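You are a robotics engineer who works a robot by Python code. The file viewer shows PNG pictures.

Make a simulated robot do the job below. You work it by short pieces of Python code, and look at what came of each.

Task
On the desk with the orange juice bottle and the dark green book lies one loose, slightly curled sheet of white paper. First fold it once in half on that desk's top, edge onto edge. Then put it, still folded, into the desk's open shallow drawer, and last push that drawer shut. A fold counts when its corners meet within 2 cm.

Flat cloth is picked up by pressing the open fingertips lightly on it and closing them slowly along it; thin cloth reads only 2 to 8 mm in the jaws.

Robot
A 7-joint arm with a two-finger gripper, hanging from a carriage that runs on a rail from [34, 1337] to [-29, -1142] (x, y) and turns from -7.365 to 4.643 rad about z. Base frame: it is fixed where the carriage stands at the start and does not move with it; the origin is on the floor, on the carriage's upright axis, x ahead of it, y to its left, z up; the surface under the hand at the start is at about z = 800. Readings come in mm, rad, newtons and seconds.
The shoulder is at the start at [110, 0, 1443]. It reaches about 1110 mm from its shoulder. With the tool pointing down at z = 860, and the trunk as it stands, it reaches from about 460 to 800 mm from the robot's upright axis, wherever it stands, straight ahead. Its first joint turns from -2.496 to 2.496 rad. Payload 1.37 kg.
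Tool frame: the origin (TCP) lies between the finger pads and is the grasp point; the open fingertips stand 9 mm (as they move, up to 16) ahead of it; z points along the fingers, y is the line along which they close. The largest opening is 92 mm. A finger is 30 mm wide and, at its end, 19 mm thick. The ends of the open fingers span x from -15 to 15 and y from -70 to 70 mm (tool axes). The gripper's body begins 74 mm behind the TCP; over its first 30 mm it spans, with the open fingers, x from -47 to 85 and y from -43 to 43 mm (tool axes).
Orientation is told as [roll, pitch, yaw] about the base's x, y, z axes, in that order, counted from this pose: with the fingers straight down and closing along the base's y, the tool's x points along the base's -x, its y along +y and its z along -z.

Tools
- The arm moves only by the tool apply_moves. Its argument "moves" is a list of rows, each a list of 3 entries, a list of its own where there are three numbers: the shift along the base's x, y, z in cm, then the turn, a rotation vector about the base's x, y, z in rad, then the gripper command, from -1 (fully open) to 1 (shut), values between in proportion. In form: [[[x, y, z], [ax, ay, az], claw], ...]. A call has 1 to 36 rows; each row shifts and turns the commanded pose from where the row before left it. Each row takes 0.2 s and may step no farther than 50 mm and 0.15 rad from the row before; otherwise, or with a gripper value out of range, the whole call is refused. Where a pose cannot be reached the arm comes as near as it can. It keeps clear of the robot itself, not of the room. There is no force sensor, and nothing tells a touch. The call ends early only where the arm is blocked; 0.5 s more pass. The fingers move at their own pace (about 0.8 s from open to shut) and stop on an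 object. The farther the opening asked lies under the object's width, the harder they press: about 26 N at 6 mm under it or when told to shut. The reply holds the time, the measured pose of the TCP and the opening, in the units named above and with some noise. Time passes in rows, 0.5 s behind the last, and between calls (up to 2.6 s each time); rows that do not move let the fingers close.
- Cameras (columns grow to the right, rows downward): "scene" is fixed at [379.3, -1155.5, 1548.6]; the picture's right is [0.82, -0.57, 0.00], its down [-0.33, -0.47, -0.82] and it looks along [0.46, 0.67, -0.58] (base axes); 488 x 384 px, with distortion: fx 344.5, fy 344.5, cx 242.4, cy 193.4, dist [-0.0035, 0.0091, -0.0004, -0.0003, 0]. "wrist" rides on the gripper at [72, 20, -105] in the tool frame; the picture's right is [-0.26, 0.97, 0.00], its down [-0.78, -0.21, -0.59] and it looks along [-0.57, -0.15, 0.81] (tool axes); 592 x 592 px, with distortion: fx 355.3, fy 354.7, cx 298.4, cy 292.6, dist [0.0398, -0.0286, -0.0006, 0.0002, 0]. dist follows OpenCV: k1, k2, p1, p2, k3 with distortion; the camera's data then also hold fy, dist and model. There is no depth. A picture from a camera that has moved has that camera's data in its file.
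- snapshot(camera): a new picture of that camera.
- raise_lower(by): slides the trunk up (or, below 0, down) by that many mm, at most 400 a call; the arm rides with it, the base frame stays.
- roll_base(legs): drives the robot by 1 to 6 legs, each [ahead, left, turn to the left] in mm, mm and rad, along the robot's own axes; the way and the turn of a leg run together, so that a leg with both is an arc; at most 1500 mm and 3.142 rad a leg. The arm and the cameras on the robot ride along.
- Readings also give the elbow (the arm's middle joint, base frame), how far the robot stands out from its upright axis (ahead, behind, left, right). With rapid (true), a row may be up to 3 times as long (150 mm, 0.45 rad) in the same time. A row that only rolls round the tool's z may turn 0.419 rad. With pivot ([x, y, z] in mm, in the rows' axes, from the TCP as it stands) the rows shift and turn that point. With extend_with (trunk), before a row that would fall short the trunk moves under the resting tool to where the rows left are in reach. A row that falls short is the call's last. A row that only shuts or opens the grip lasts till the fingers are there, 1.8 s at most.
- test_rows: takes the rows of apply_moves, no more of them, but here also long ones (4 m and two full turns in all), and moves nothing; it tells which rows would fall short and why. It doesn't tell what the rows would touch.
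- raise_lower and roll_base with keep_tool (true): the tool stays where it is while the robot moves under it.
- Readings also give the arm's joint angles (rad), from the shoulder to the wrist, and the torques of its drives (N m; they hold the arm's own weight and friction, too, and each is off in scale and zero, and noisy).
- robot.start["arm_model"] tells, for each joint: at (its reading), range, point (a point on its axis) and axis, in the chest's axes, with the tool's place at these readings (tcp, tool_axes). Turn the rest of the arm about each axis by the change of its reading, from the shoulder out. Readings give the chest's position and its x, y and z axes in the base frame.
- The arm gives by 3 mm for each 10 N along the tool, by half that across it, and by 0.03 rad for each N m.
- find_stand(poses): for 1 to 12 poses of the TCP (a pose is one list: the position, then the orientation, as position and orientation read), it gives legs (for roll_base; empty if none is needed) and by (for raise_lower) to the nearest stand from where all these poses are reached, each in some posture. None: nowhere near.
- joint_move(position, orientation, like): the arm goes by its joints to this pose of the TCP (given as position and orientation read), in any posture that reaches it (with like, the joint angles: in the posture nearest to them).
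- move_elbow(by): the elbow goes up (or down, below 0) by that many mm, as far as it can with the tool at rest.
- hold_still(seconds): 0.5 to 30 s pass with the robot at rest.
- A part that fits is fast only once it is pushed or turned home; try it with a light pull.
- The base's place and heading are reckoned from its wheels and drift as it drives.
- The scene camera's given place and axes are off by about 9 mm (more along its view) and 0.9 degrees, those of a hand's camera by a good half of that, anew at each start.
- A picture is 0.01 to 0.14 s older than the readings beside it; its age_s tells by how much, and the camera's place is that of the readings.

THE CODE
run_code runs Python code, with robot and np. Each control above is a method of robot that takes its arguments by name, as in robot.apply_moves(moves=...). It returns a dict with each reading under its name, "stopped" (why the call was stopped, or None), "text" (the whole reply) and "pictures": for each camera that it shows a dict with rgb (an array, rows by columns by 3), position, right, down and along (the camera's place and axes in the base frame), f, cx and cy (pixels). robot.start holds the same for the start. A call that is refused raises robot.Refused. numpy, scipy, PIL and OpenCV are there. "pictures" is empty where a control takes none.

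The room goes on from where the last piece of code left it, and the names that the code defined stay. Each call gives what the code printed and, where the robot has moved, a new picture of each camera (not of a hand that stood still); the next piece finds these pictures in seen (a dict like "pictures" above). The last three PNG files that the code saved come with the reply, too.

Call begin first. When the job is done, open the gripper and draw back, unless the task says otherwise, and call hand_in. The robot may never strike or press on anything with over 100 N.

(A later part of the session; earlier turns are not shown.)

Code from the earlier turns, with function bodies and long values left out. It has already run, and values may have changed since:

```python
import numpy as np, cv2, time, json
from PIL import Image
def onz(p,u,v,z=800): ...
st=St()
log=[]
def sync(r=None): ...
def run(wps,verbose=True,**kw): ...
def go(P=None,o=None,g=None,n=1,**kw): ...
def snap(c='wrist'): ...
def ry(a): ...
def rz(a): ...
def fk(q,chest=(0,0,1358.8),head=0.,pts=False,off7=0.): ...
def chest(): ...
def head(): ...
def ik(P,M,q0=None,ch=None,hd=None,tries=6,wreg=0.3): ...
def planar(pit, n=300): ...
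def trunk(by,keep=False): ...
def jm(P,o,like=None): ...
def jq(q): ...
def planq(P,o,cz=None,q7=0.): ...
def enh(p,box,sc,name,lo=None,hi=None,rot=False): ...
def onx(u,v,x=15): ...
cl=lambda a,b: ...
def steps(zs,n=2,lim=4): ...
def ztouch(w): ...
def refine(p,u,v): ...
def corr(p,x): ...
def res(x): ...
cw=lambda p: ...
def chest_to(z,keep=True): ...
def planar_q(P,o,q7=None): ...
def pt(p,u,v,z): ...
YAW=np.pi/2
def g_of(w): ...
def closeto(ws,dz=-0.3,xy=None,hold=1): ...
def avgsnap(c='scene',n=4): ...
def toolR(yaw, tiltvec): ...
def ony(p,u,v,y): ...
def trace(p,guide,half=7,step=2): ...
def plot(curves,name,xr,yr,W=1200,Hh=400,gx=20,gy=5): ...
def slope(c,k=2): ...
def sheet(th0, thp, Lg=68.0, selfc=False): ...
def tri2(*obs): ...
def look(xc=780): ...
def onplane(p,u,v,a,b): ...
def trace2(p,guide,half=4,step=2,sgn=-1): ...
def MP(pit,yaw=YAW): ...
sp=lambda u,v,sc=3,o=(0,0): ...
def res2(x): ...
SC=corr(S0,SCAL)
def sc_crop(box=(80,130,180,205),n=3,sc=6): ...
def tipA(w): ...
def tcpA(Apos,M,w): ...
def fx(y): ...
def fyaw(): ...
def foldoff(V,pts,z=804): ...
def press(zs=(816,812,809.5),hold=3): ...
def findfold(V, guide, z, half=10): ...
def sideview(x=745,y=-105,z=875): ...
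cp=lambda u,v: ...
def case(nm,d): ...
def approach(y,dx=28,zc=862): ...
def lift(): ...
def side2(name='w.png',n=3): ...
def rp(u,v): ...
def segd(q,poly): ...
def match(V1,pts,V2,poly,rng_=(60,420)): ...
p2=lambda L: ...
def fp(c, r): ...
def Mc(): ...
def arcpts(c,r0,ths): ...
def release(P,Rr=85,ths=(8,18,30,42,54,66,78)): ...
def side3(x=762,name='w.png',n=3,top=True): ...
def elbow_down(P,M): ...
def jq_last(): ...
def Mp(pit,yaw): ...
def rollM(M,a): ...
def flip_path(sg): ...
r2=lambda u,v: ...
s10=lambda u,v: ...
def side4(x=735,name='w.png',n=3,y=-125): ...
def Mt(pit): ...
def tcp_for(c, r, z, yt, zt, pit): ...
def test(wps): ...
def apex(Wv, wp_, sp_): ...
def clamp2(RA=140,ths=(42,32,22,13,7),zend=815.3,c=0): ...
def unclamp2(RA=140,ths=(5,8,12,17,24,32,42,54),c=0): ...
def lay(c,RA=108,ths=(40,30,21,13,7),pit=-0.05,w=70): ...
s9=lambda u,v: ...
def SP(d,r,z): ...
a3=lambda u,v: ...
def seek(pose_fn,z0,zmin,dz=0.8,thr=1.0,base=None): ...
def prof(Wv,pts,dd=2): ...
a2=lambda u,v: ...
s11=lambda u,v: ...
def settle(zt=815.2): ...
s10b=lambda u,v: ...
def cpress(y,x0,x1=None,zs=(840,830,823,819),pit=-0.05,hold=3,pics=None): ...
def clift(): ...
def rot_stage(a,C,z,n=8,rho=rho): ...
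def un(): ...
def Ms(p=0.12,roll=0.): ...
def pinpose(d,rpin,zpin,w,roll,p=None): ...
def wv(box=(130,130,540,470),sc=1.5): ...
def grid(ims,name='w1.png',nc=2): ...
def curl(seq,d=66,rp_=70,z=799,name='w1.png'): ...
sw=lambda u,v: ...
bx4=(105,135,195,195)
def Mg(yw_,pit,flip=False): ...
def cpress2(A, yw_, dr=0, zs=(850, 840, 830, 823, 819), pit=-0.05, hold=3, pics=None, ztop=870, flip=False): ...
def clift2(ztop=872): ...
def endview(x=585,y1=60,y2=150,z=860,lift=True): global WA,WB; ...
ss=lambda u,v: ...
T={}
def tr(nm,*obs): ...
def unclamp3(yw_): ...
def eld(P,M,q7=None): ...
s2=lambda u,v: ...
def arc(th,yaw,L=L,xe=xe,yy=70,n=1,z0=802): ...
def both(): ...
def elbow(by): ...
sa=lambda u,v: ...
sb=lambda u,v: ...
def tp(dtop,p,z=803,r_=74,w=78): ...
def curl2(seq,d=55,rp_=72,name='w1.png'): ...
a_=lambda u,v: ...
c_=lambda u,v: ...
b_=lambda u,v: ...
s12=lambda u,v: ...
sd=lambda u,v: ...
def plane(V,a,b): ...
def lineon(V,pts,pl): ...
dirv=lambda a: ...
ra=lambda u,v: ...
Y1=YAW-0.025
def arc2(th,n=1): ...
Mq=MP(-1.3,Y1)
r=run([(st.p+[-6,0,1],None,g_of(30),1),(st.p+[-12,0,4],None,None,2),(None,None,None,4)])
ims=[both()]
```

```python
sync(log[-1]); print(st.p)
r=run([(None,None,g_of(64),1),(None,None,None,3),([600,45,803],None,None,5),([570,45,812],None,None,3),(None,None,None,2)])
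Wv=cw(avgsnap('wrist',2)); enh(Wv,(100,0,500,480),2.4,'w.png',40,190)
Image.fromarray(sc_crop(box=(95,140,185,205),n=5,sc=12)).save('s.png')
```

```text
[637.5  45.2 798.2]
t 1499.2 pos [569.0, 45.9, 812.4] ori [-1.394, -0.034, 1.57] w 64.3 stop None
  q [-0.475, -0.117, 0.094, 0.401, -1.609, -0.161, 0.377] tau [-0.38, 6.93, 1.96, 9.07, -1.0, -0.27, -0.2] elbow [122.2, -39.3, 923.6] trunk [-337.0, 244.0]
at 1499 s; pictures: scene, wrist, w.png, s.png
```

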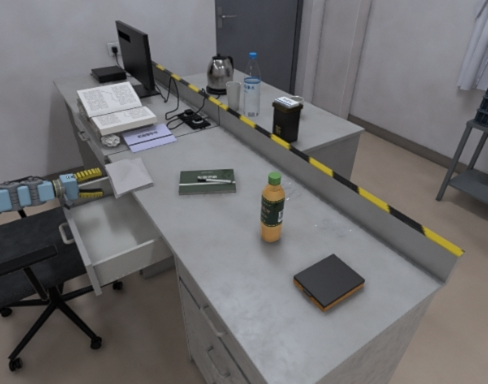

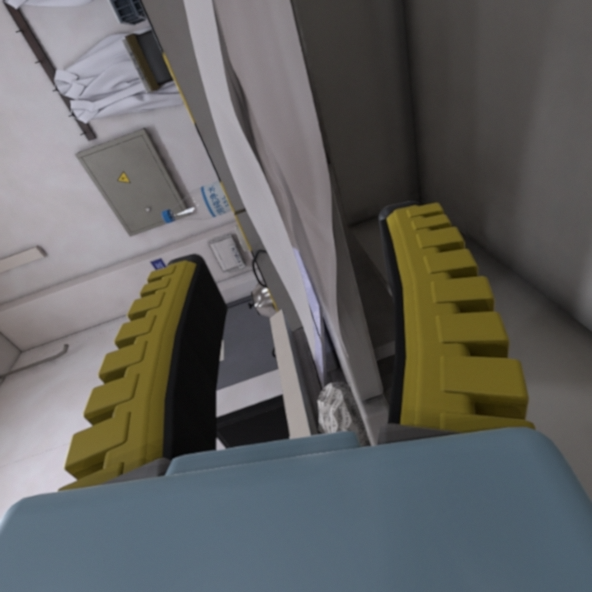

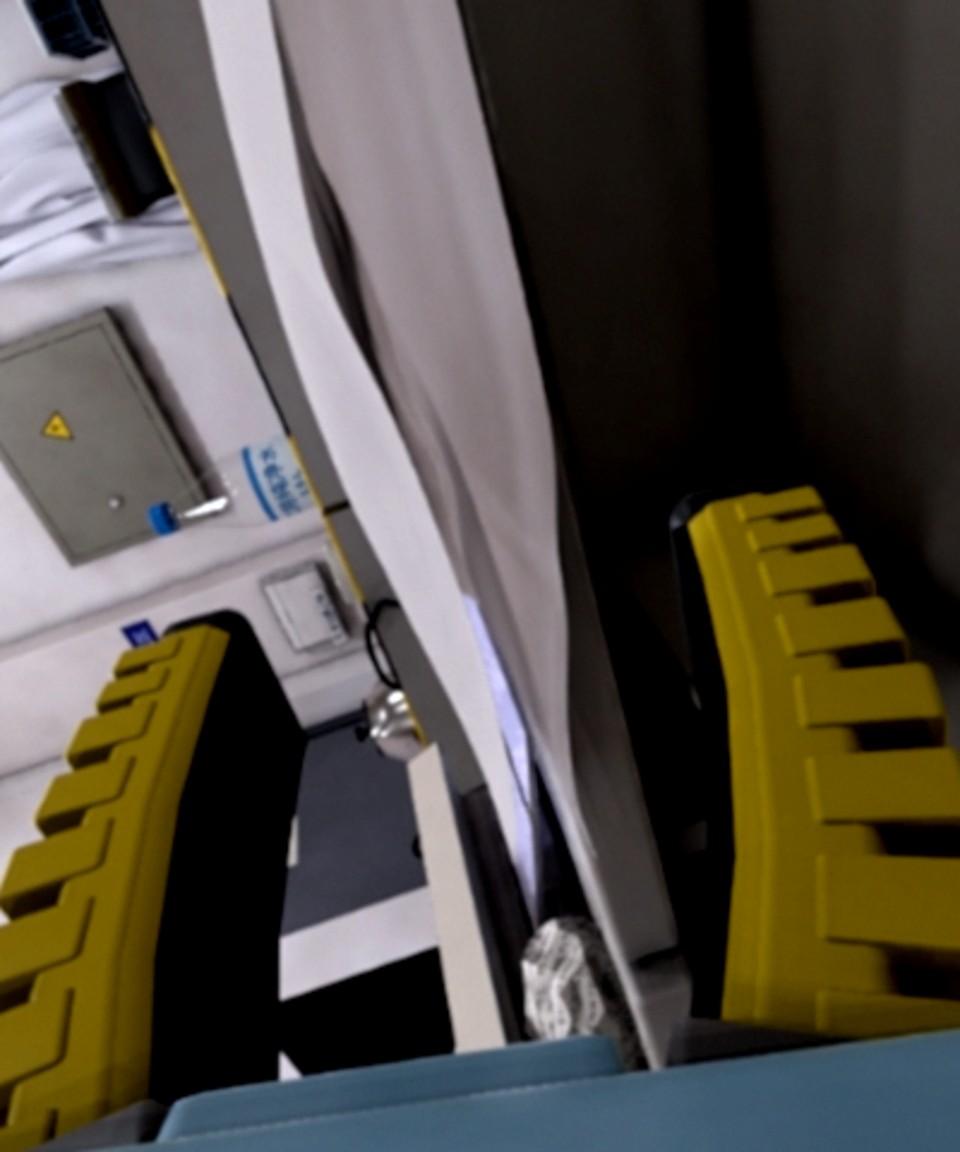

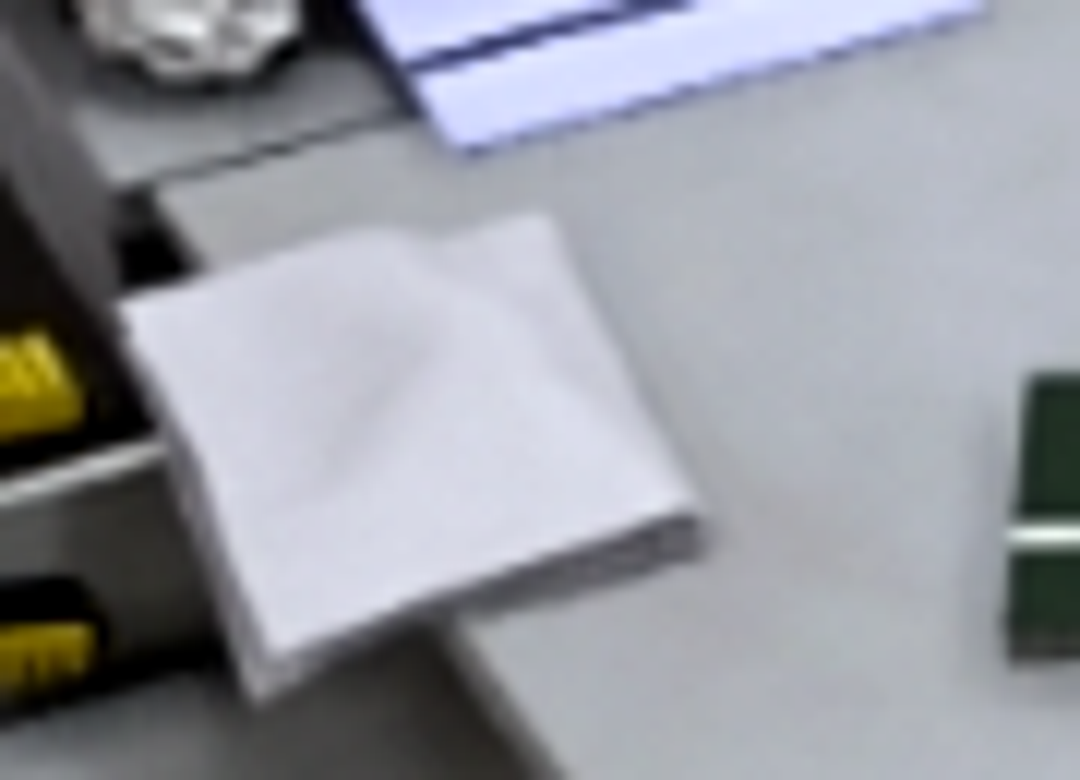

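```python
r=go([570,45,900],MP(-1.25,YAW),g=-1,n=5,verbose=False)
r=go([575,45,935],MP(-0.6,YAW),n=8,verbose=False)
r=go([580,45,945],MP(-0.3,YAW),n=4,verbose=False)
r=go([570,45,930],Mp(-0.5,0),n=14,verbose=False)
r=go([555,45,880],n=4)
WA=cw(avgsnap('wrist',3)); enh(WA,(60,100,540,420),2.5,'w.png',60,185,rot=True)
r=go([620,45,950],Mp(-0.15,0),n=6)
WB=cw(avgsnap('wrist',3)); enh(WB,(60,20,540,380),2.5,'w1.png',90,175,rot=True)
```

```text
t 1509.9 pos [555.3, 46.3, 879.0] ori [0.003, -0.501, -0.005] w 92.2 stop None
  q [-0.117, -0.026, -0.497, 0.597, -0.826, -0.499, -0.55] tau [-0.85, 12.77, -4.34, 3.46, 0.34, 0.71, -0.27] elbow [236.8, 162.3, 1068.8] trunk [-337.0, 244.0]
t 1511.7 pos [618.6, 46.1, 949.4] ori [0.001, -0.147, -0.003] w 92.2 stop None
  q [0.154, 0.129, -0.531, 0.48, -1.141, -0.658, -0.471] tau [-0.05, 17.73, -8.97, 2.11, 0.09, -0.11, -0.32] elbow [385.3, 148.1, 1150.2] trunk [-337.0, 244.0]
at 1512 s; pictures: scene, wrist, w.png, w1.png
```

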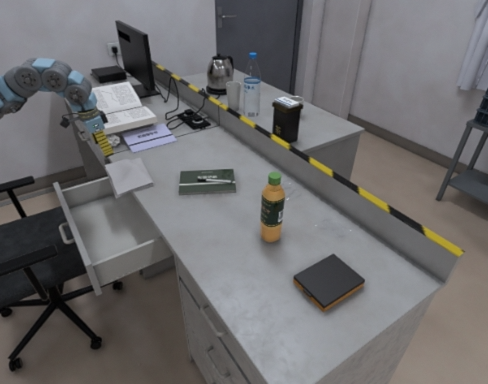

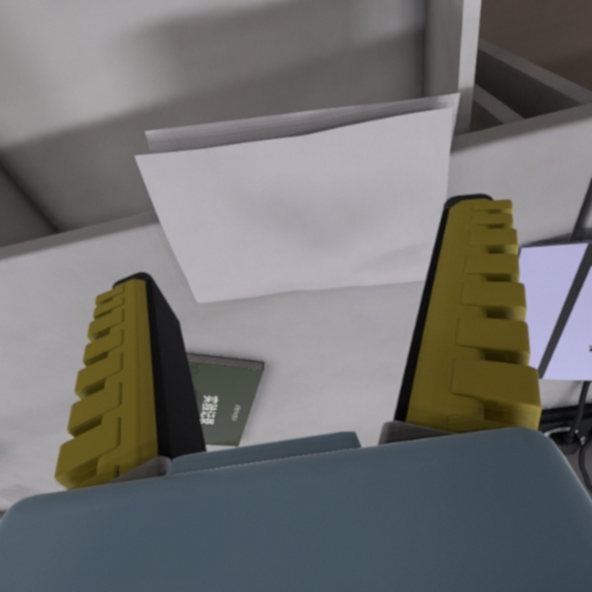

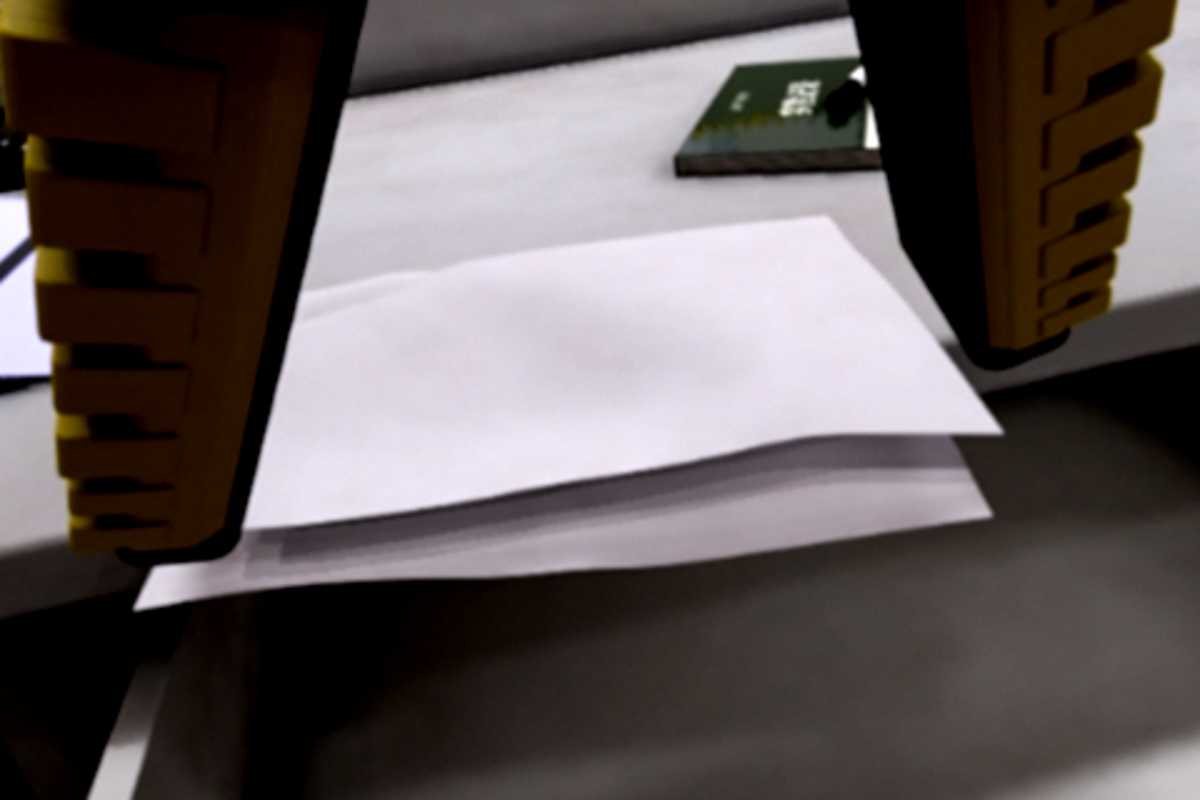

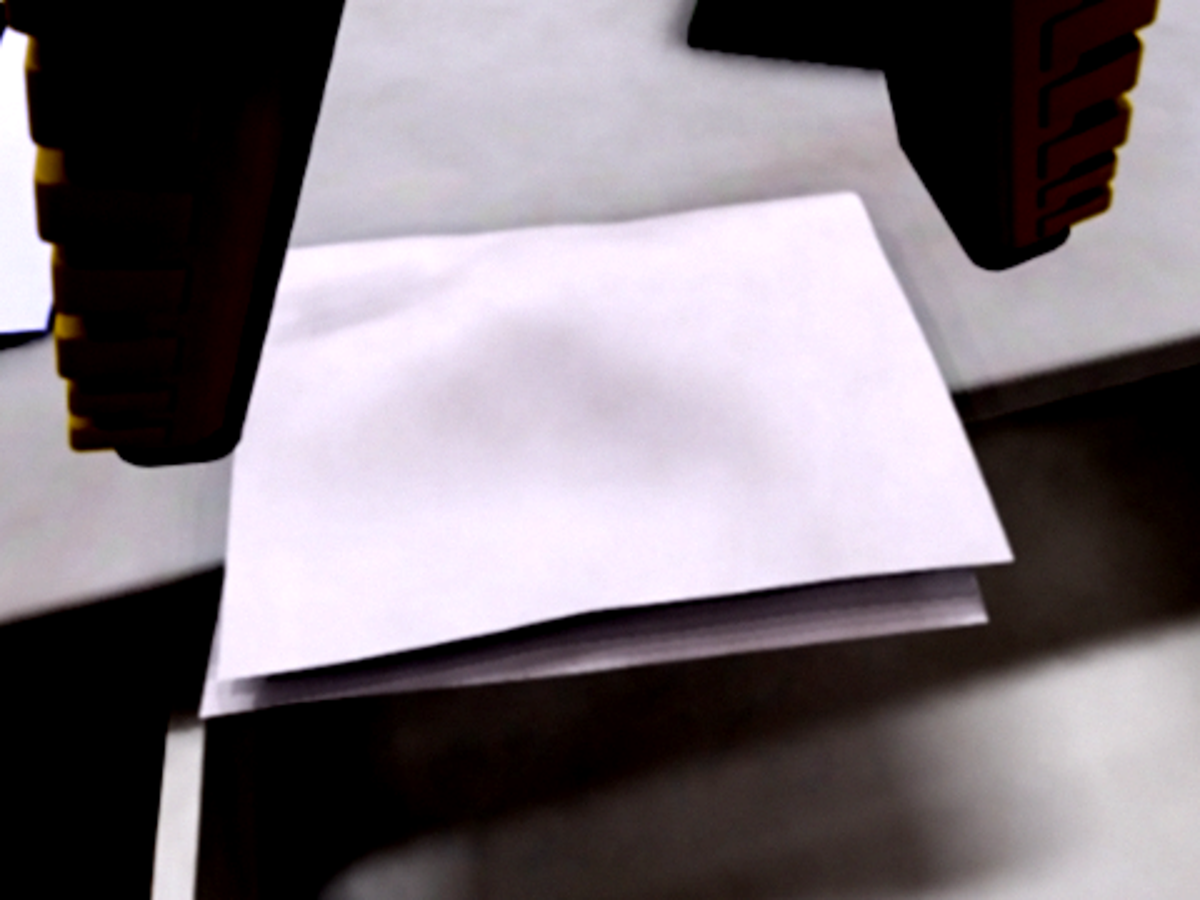

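```python
rb=lambda u,v:sp(1199-u,899-v,2.5,(60,20)); s12b=lambda u,v:sp(u,v,12,(95,140))
tr('St',(WA,*ra(1004,434)),(WB,*rb(1014,561)),(SC,*s12b(272,660)))
tr('Sb',(WA,*ra(992,517)),(WB,*rb(989,623)),(SC,*s12b(258,706)))
tr('Nt',(WB,*rb(218,681)),(SC,*s12b(118,308)))
tr('Nb',(WA,*ra(134,610)),(WB,*rb(200,718)))
tr('aS',(WA,*ra(828,216)),(WB,*rb(855,192)),(SC,*s12b(692,505)))
print(onz(SC,*s12b(548,215),817).round(0))
print(np.linalg.norm(T['St']-T['Sb']).round(1),np.linalg.norm(T['Nt']-T['Nb']).round(1))
```

```text
St [604.  -58.5 799.7] [1.0, 1.5, 2.4]
Sb [597.2 -51.9 780.5] [1.1, 0.5, 1.5]
Nt [624.4 145.8 816.3] [2.4, 2.4]
Nb [627.3 157.2 796.5] [0.1, 0.1]
aS [734.4 -73.8 814.3] [0.9, 1.1, 0.4]
[765. 122. 817.]
21.5 23.0
at 1512 s; pictures: none, as the robot has not moved
```

```python
hy=-0.11; mid_e=np.array([613.,46.]); P0=mid_e+(68+10)*dirv(hy)
r=go([*P0,900],Mp(-0.4,hy),n=8,verbose=False)
chest_to(1385)
r=run([([*P0,850],None,None,4),([*P0,830],None,None,3),([*P0,820],None,None,3),([*P0,813.8],None,None,3)]); settle(814.6)
curyaw=[hy]; ims=[both()]
rot_stage(-0.06,np.array([730.,45.]),813.3,rho=0,n=5); settle(814.6)
rot_stage(-0.025,np.array([758.,48.]),813.3,rho=0,n=4); settle(814.6); ims.append(both())
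p=st.p.copy()
r=run([(p+[0,0,5],None,None,3),(p+[0,0,15],None,None,3),(p+[0,0,40],None,None,3),(p+[-10,0,100],None,None,4),(None,None,None,2)])
Image.fromarray(np.vstack(ims)).save('s1.png')
r=go([610,45,870],Mp(-0.55,0),n=10)
WA=cw(avgsnap('wrist',3)); enh(WA,(60,100,540,420),2.5,'w.png',60,185,rot=True)
Image.fromarray(sc_crop(box=(105,135,195,195),n=5,sc=12)).save('s.png')
```

```text
t 1514.9 pos [689.1, 40.3, 901.0] ori [0.004, -0.4, -0.113] w 92.2 stop None
  q [0.232, 0.112, -0.52, 0.445, -0.991, -0.541, -0.286] tau [0.49, 18.35, -10.47, 3.95, 0.16, 0.45, -0.1] elbow [384.9, 136.8, 1091.9] trunk [-301.0, 280.0]
t 1518.0 pos [690.6, 38.7, 813.5] ori [0.002, -0.4, -0.113] w 92.2 stop None
  q [0.354, 0.08, -0.485, 0.384, -0.878, -0.466, -0.209] tau [0.56, 15.38, -11.43, 3.44, 0.02, 0.06, -0.06] elbow [375.8, 118.9, 1044.4] trunk [-301.0, 280.0]
settled [690.6, 38.7, 813.5] 813.8 15.38
-0.06 [729.1, 48.0, 815.3] [0.001, -0.4, -0.064] [0.52, 17.48, -12.54, 5.95, 0.0, -0.17, -0.08]
settled [729.1, 48.0, 815.3] 813.3 17.48
-0.03 [755.9, 50.3, 814.2] [0.001, -0.399, -0.033] [-0.16, 13.47, -12.1, 0.3, 0.01, -1.0, -0.11]
settled [755.9, 50.3, 814.2] 813.3 13.47
t 1524.2 pos [747.8, 49.8, 912.6] ori [0.002, -0.401, -0.033] w 92.2 stop None
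  q [0.358, 0.162, -0.492, 0.365, -0.85, -0.536, -0.206] tau [0.2, 20.94, -11.58, 5.75, 0.03, 0.55, -0.27] elbow [432.4, 104.5, 1104.1] trunk [-301.0, 280.0]
t 1526.6 pos [607.4, 47.1, 870.9] ori [0.009, -0.551, -0.007] w 92.2 stop None
  q [-0.024, 0.01, -0.494, 0.565, -0.822, -0.496, -0.538] tau [-0.34, 14.16, -5.06, 4.1, 0.36, 0.65, -0.15] elbow [280.0, 158.6, 1045.6] trunk [-301.0, 280.0]
at 1527 s; pictures: scene, wrist, s1.png, w.png, s.png
```

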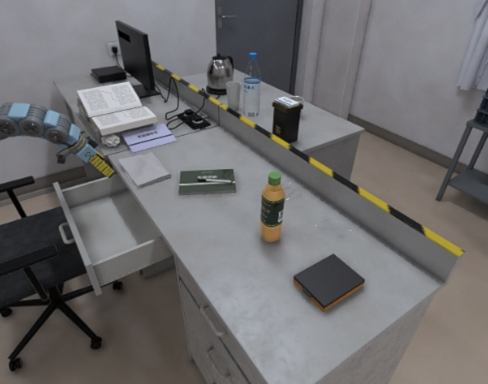

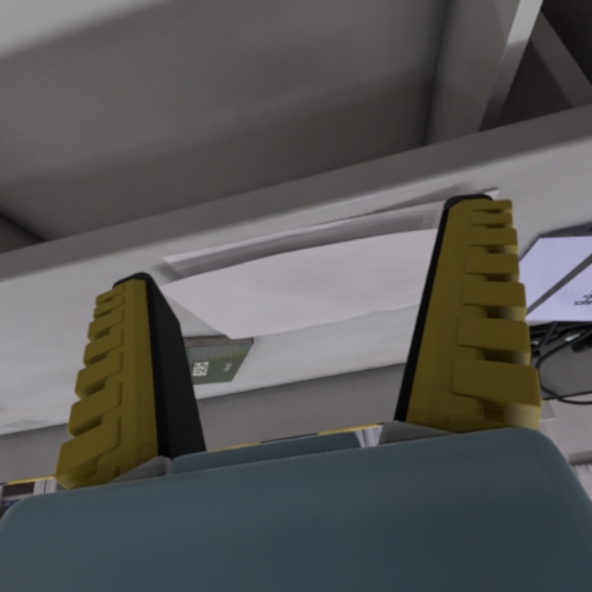

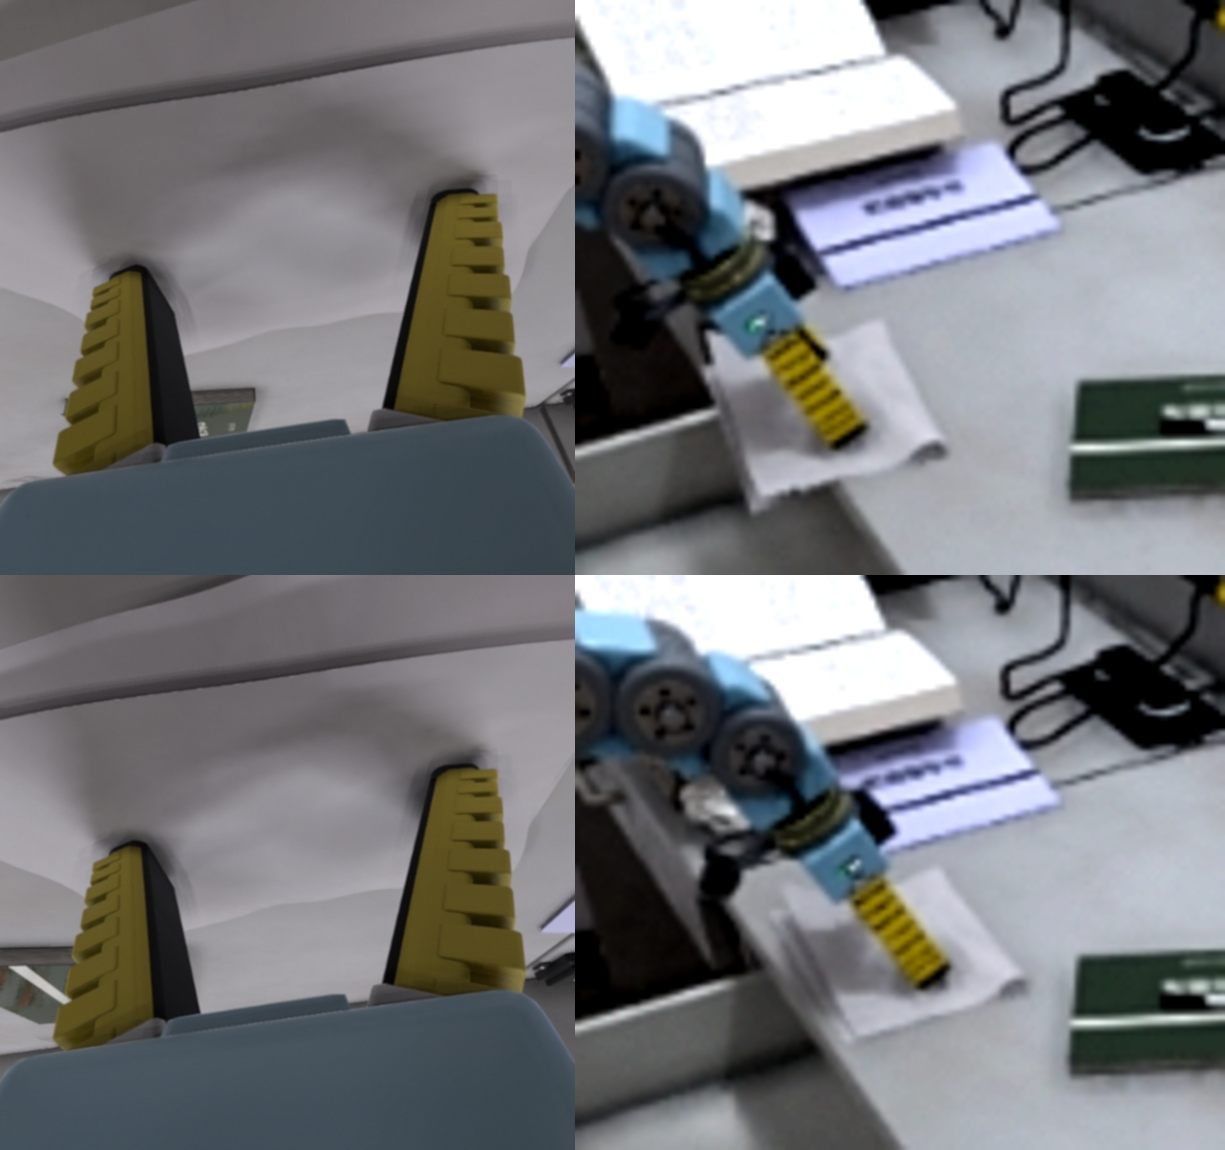

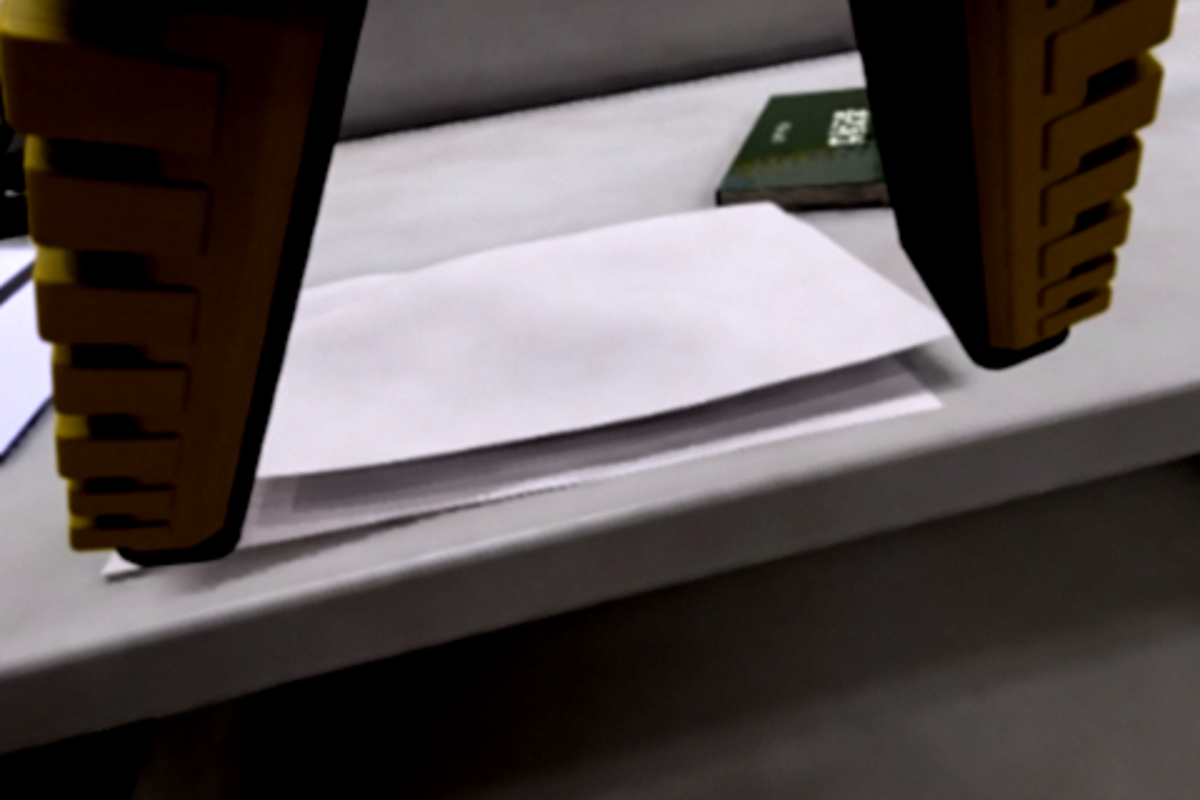

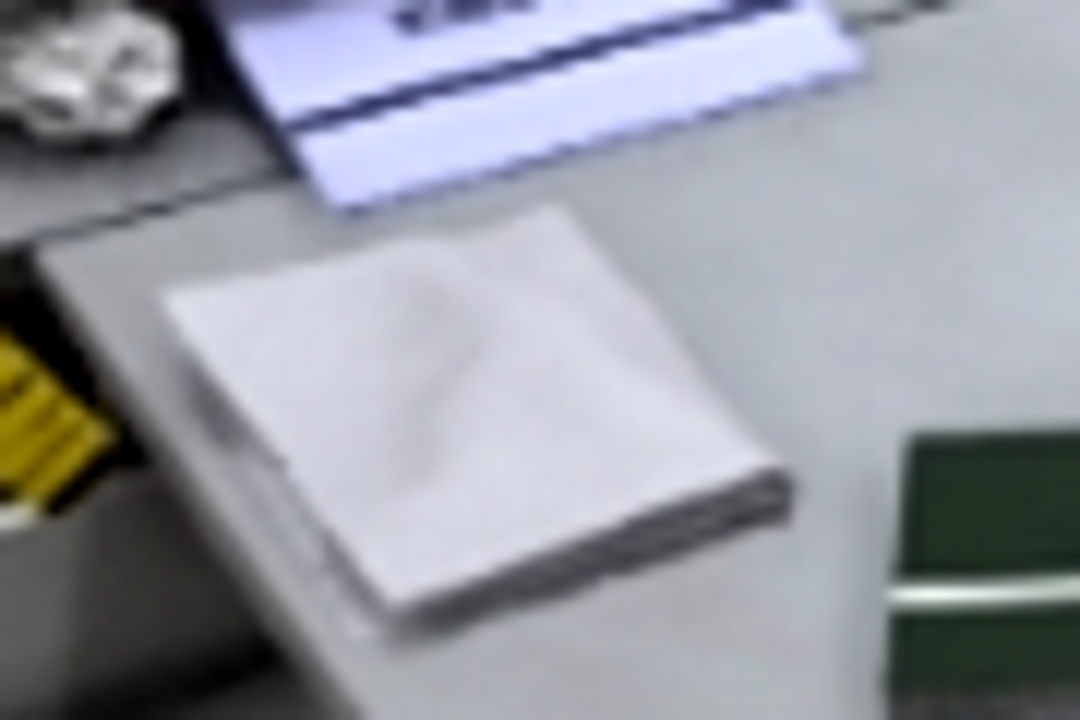

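```python
def cview(P,M,box=(150,130,430,400),sc=2.2):
    go(P,M,n=6,verbose=False); Wx=cw(avgsnap('wrist',3))
    im=np.clip((Wx['rgb'][box[1]:box[3],box[0]:box[2]].astype(float)-70)/115,0,1)*255
    return Wx,np.array(Image.fromarray(im.astype(np.uint8)).resize((int(im.shape[1]*sc),int(im.shape[0]*sc)),Image.BICUBIC).rotate(180))
def cv_(u,v,k,box=(150,130,430,400),sc=2.2):
    w=int((box[2]-box[0])*sc); h=int((box[3]-box[1])*sc); u-=w*(k%2); v-=h*(k//2)
    return sp(w-1-u,h-1-v,sc,box[:2])
CV=[];ims=[]
for P,M in [([610,-70,840],Mp(-0.65,0.2)),([630,-10,880],Mp(-0.35,-0.2)),([610,110,840],Mp(-0.65,0.2)),([630,180,880],Mp(-0.35,-0.2))]:
    a,b=cview(P,M); CV.append(a); ims.append(b)
grid(ims,'w.png')
```

```text
at 1533 s; pictures: scene, wrist, w.png
```

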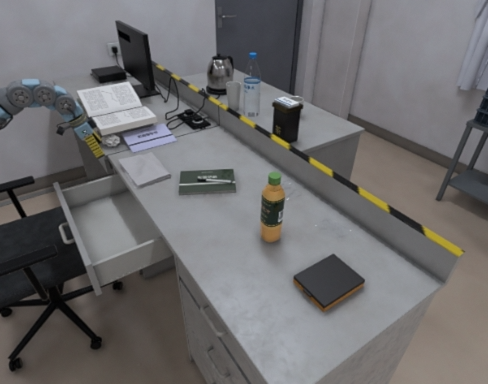

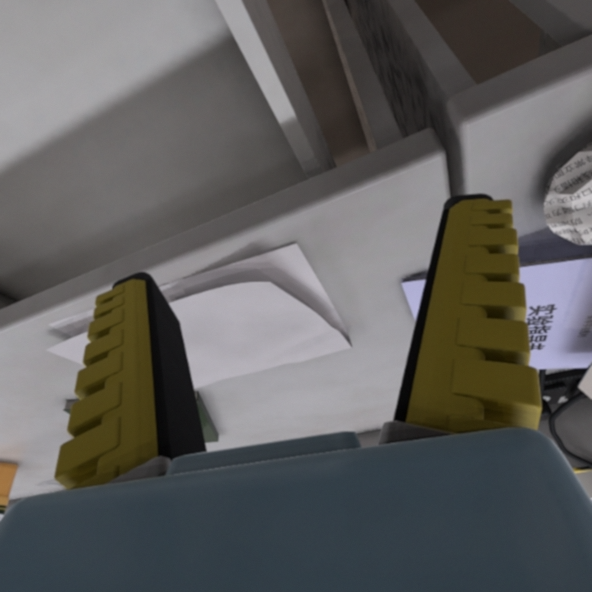

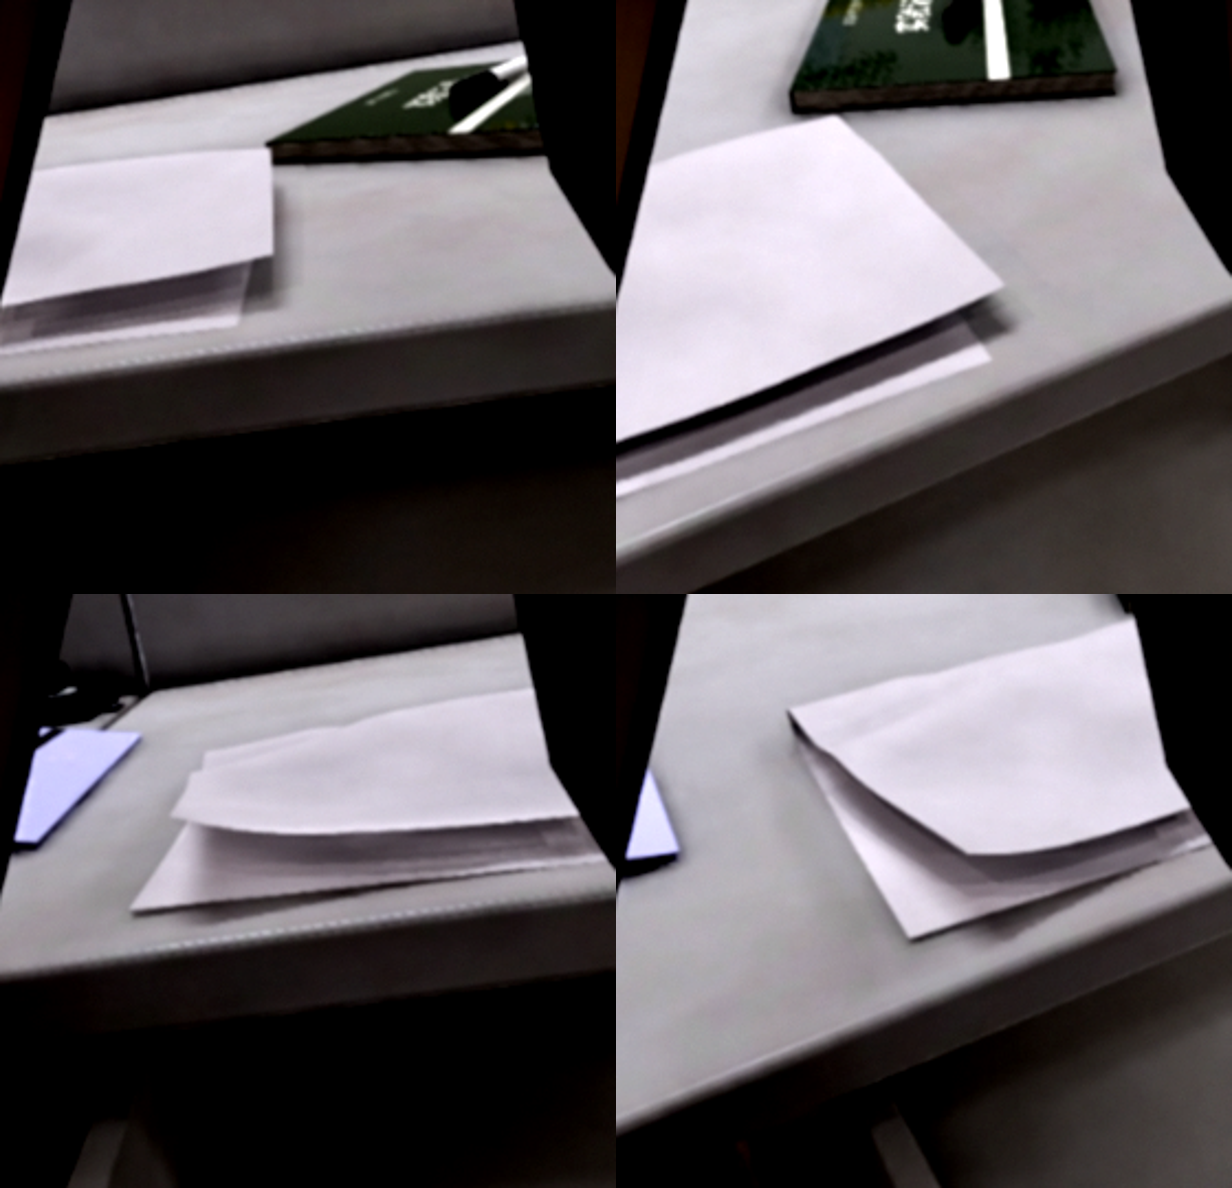

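```python
def meas(St,Sb,Nt,Nb):
    for nm,(a,b),k in [('St',St,0),('Sb',Sb,0),('Nt',Nt,2),('Nb',Nb,2)]:
        tr(nm,(CV[k],*cv_(*a,k)),(CV[k+1],*cv_(*b,k+1)))
    for s in 'SN': d=T[s+'t']-T[s+'b']; print(s,d.round(1),np.linalg.norm(d).round(1))
meas([(274,255),(1005,286)],[(238,324),(992,359)],[(171,816),(968,854)],[(130,912),(910,939)])
tr('aN',(CV[2],*cv_(206,752,2)),(CV[3],*cv_(788,711,3)))
tr('aS',(CV[0],*cv_(270,150,0)),(CV[1],*cv_(838,116,1)))
```

```text
St [682.4 -59.1 812.4] [0.2, 0.2]
Sb [670.9 -47.4 799.1] [0.0, 0.0]
Nt [681.3 143.4 827.6] [0.2, 0.2]
Nb [686.2 161.2 800.7] [0.1, 0.1]
S [ 11.5 -11.7  13.3] 21.2
N [ -5.  -17.8  26.9] 32.6
aN [824.8 149.6 814.2] [0.3, 0.3]
aS [807.1 -57.3 816.7] [0.8, 0.8]
at 1533 s; pictures: none, as the robot has not moved
```

```python
r=go([660,120,950],Mp(-0.2,0.3),n=6,verbose=False)
r=go([745,75,920],Mg(np.pi-0.07,-0.05),g=g_of(70),n=14)
chest_to(1362); r=elbow(-60)
W3=cw(avgsnap('wrist',2)); enh(W3,(60,0,560,440),2.4,'w.png',70,180)
test([([768,75,819],None,None,1),([772,135,819],None,None,1)])
```

```text
t 1538.4 pos [743.5, 76.6, 921.7] ori [0.056, 0.0, 1.503] w 70.3 stop None
  q [0.618, 0.414, -0.49, 0.073, -0.255, -0.572, -1.19] tau [0.08, 20.4, -7.65, 6.34, -0.1, -0.04, -0.21] elbow [543.9, 2.8, 1210.2] trunk [-301.0, 280.0]
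t 1539.4 pos [744.6, 77.1, 921.5] ori [0.054, 0.002, 1.501] w 70.3 stop None
  q [0.641, 0.421, -0.51, 0.08, -0.243, -0.59, -1.182] tau [-1.07, 20.17, -7.65, 5.45, -0.06, -0.27, -0.31] elbow [545.9, 3.5, 1202.5] trunk [-280.0, 301.0]
t 1540.9 pos [744.3, 77.6, 921.4] ori [0.054, 0.002, 1.503] w 70.3 stop None
  q [0.4, 0.346, -0.393, 0.208, -0.391, -0.677, -1.353] tau [0.5, 25.3, -7.98, 7.14, -0.16, -0.06, -0.11] elbow [533.2, 44.3, 1155.9] trunk [-280.0, 301.0]
every row is in reach
at 1541 s; pictures: scene, wrist, w.png
```

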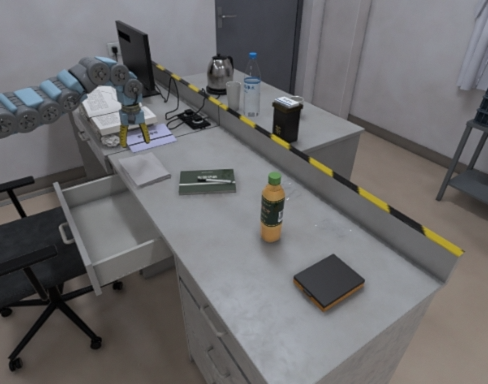

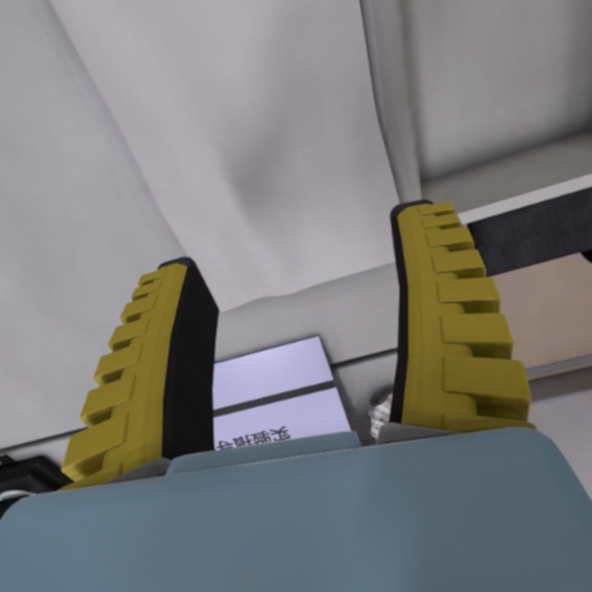

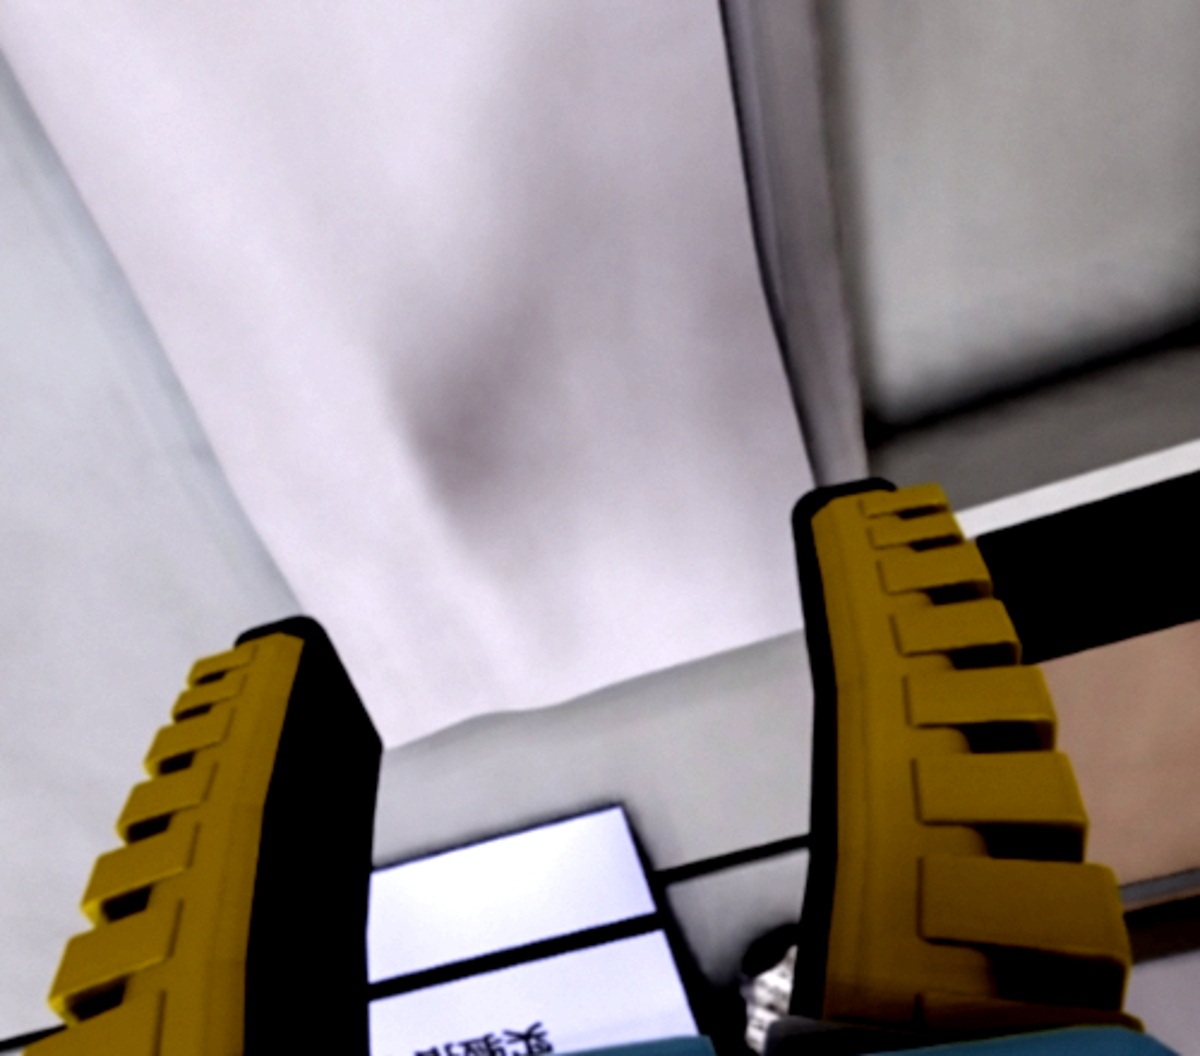

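```python
print([onz(W3,*sw(*p),812).round(0) for p in [(10,55),(130,280),(215,450),(300,610)]], onz(W3,*sw(430,450),825).round(0))
def cpress3(A,yw_,dr=0,pics=None,zt=818.8,ztop=865,flip=False):
    Wp=cpress2(A,yw_,dr=dr,zs=(845,835,826,821,819),ztop=ztop,flip=flip)
    for i in range(2):
        e=log[-1]['position'][2]-zt
        if e>0.8: r=run([(st.p-[0,0,min(e,2.5)],None,None,1),(None,None,None,1)],verbose=False); print('  ->',r['position'],r['joint torques'][1])
    if pics is not None:
        W=snap('wrist'); im=np.clip((W['rgb'][0:420,0:592].astype(float)-60)/125,0,1)*255
        pics.append(np.hstack([im.astype(np.uint8),sc_crop(box=bx4,n=1,sc=7)]))
def pic(pics):
    W=snap('wrist'); im=np.clip((W['rgb'][0:420,0:592].astype(float)-60)/125,0,1)*255
    pics.append(np.hstack([im.astype(np.uint8),sc_crop(box=bx4,n=2,sc=7)]))
pics=[]
cpress3((820,70),np.pi-0.07,dr=3,pics=pics); clift2(885); pic(pics)
Image.fromarray(np.vstack(pics)).save('w.png')
```

```text
[array([816., -33., 812.]), array([818.,   9., 812.]), array([822.,  48., 812.]), array([825.,  95., 812.])] [769.  63. 825.]
[770.0, 75.1, 820.0] 70.3 [-0.61, 26.73, -4.23, 6.04, -0.08, -0.09, -0.13]
  -> [771.7, 75.8, 819.4] 28.08
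at 1548 s; pictures: scene, wrist, w.png
```

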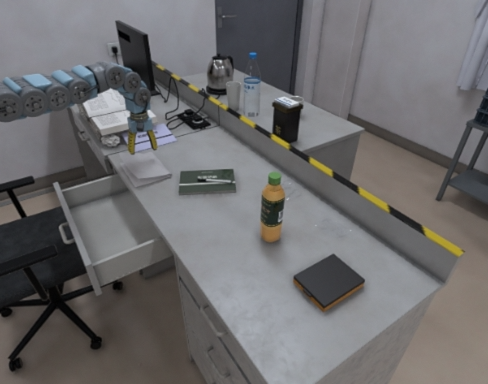

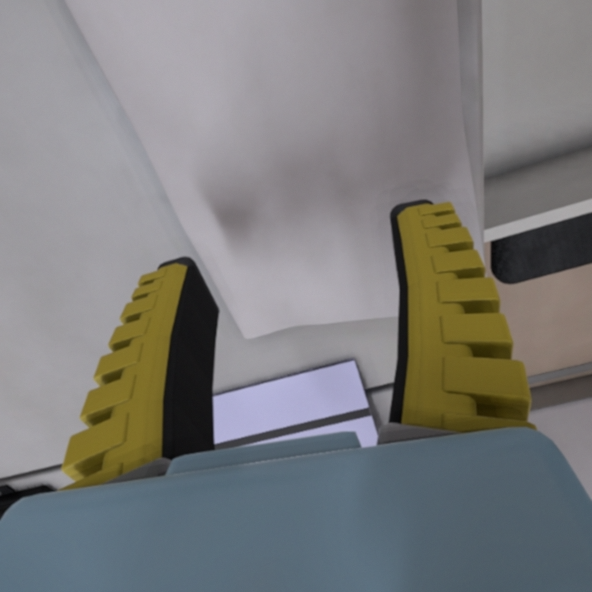

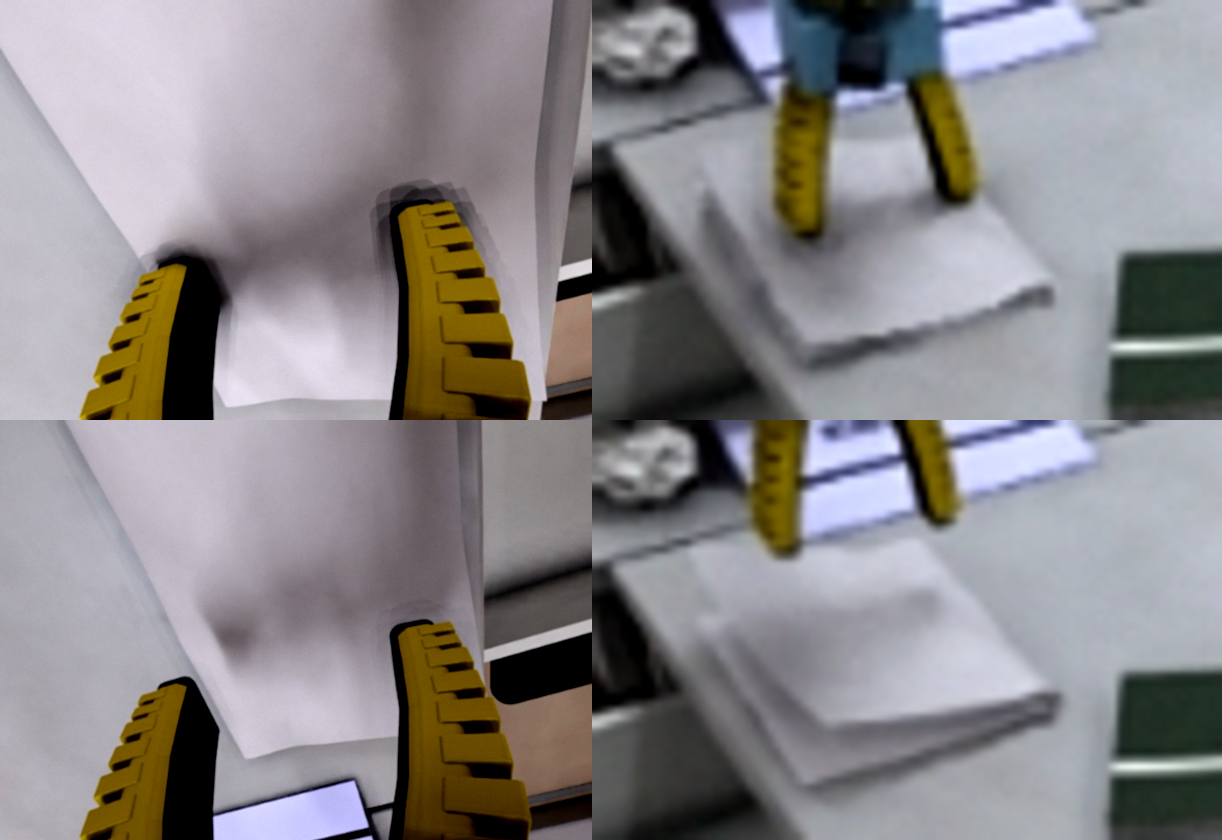

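```python
r=go([720,40,940],n=5,verbose=False)
trunk(1405-chest()[2])
r=go([700,-130,960],MP(0,YAW),g=-1,n=8,verbose=False)
r=go([735,-150,880],toolR(YAW-0.15,[0.52,0,0]),n=8)
V=avgsnap('wrist',3); enh(V,(100,150,450,450),3.4,'w.png',60,185,rot=True); V=cw(V)
```

```text
t 1551.1 pos [719.7, 43.3, 986.3] ori [0.055, 0.0, 1.502] w 70.3 stop None
  q [0.859, 0.384, -0.628, 0.103, -0.391, -0.625, -1.236] tau [0.36, 16.01, -10.01, 6.2, -0.22, -0.11, -0.15] elbow [516.6, -17.1, 1244.7] trunk [-325.0, 256.0]
t 1555.4 pos [736.4, -145.3, 881.9] ori [0.091, -0.513, 1.395] w 91.9 stop None
  q [0.417, 0.433, 0.017, 0.014, 0.471, -0.534, -1.916] tau [-0.84, 30.56, -1.19, 6.16, 0.71, -0.44, -0.14] elbow [538.5, -202.6, 1198.3] trunk [-325.0, 256.0]
at 1555 s; pictures: scene, wrist, w.png
```

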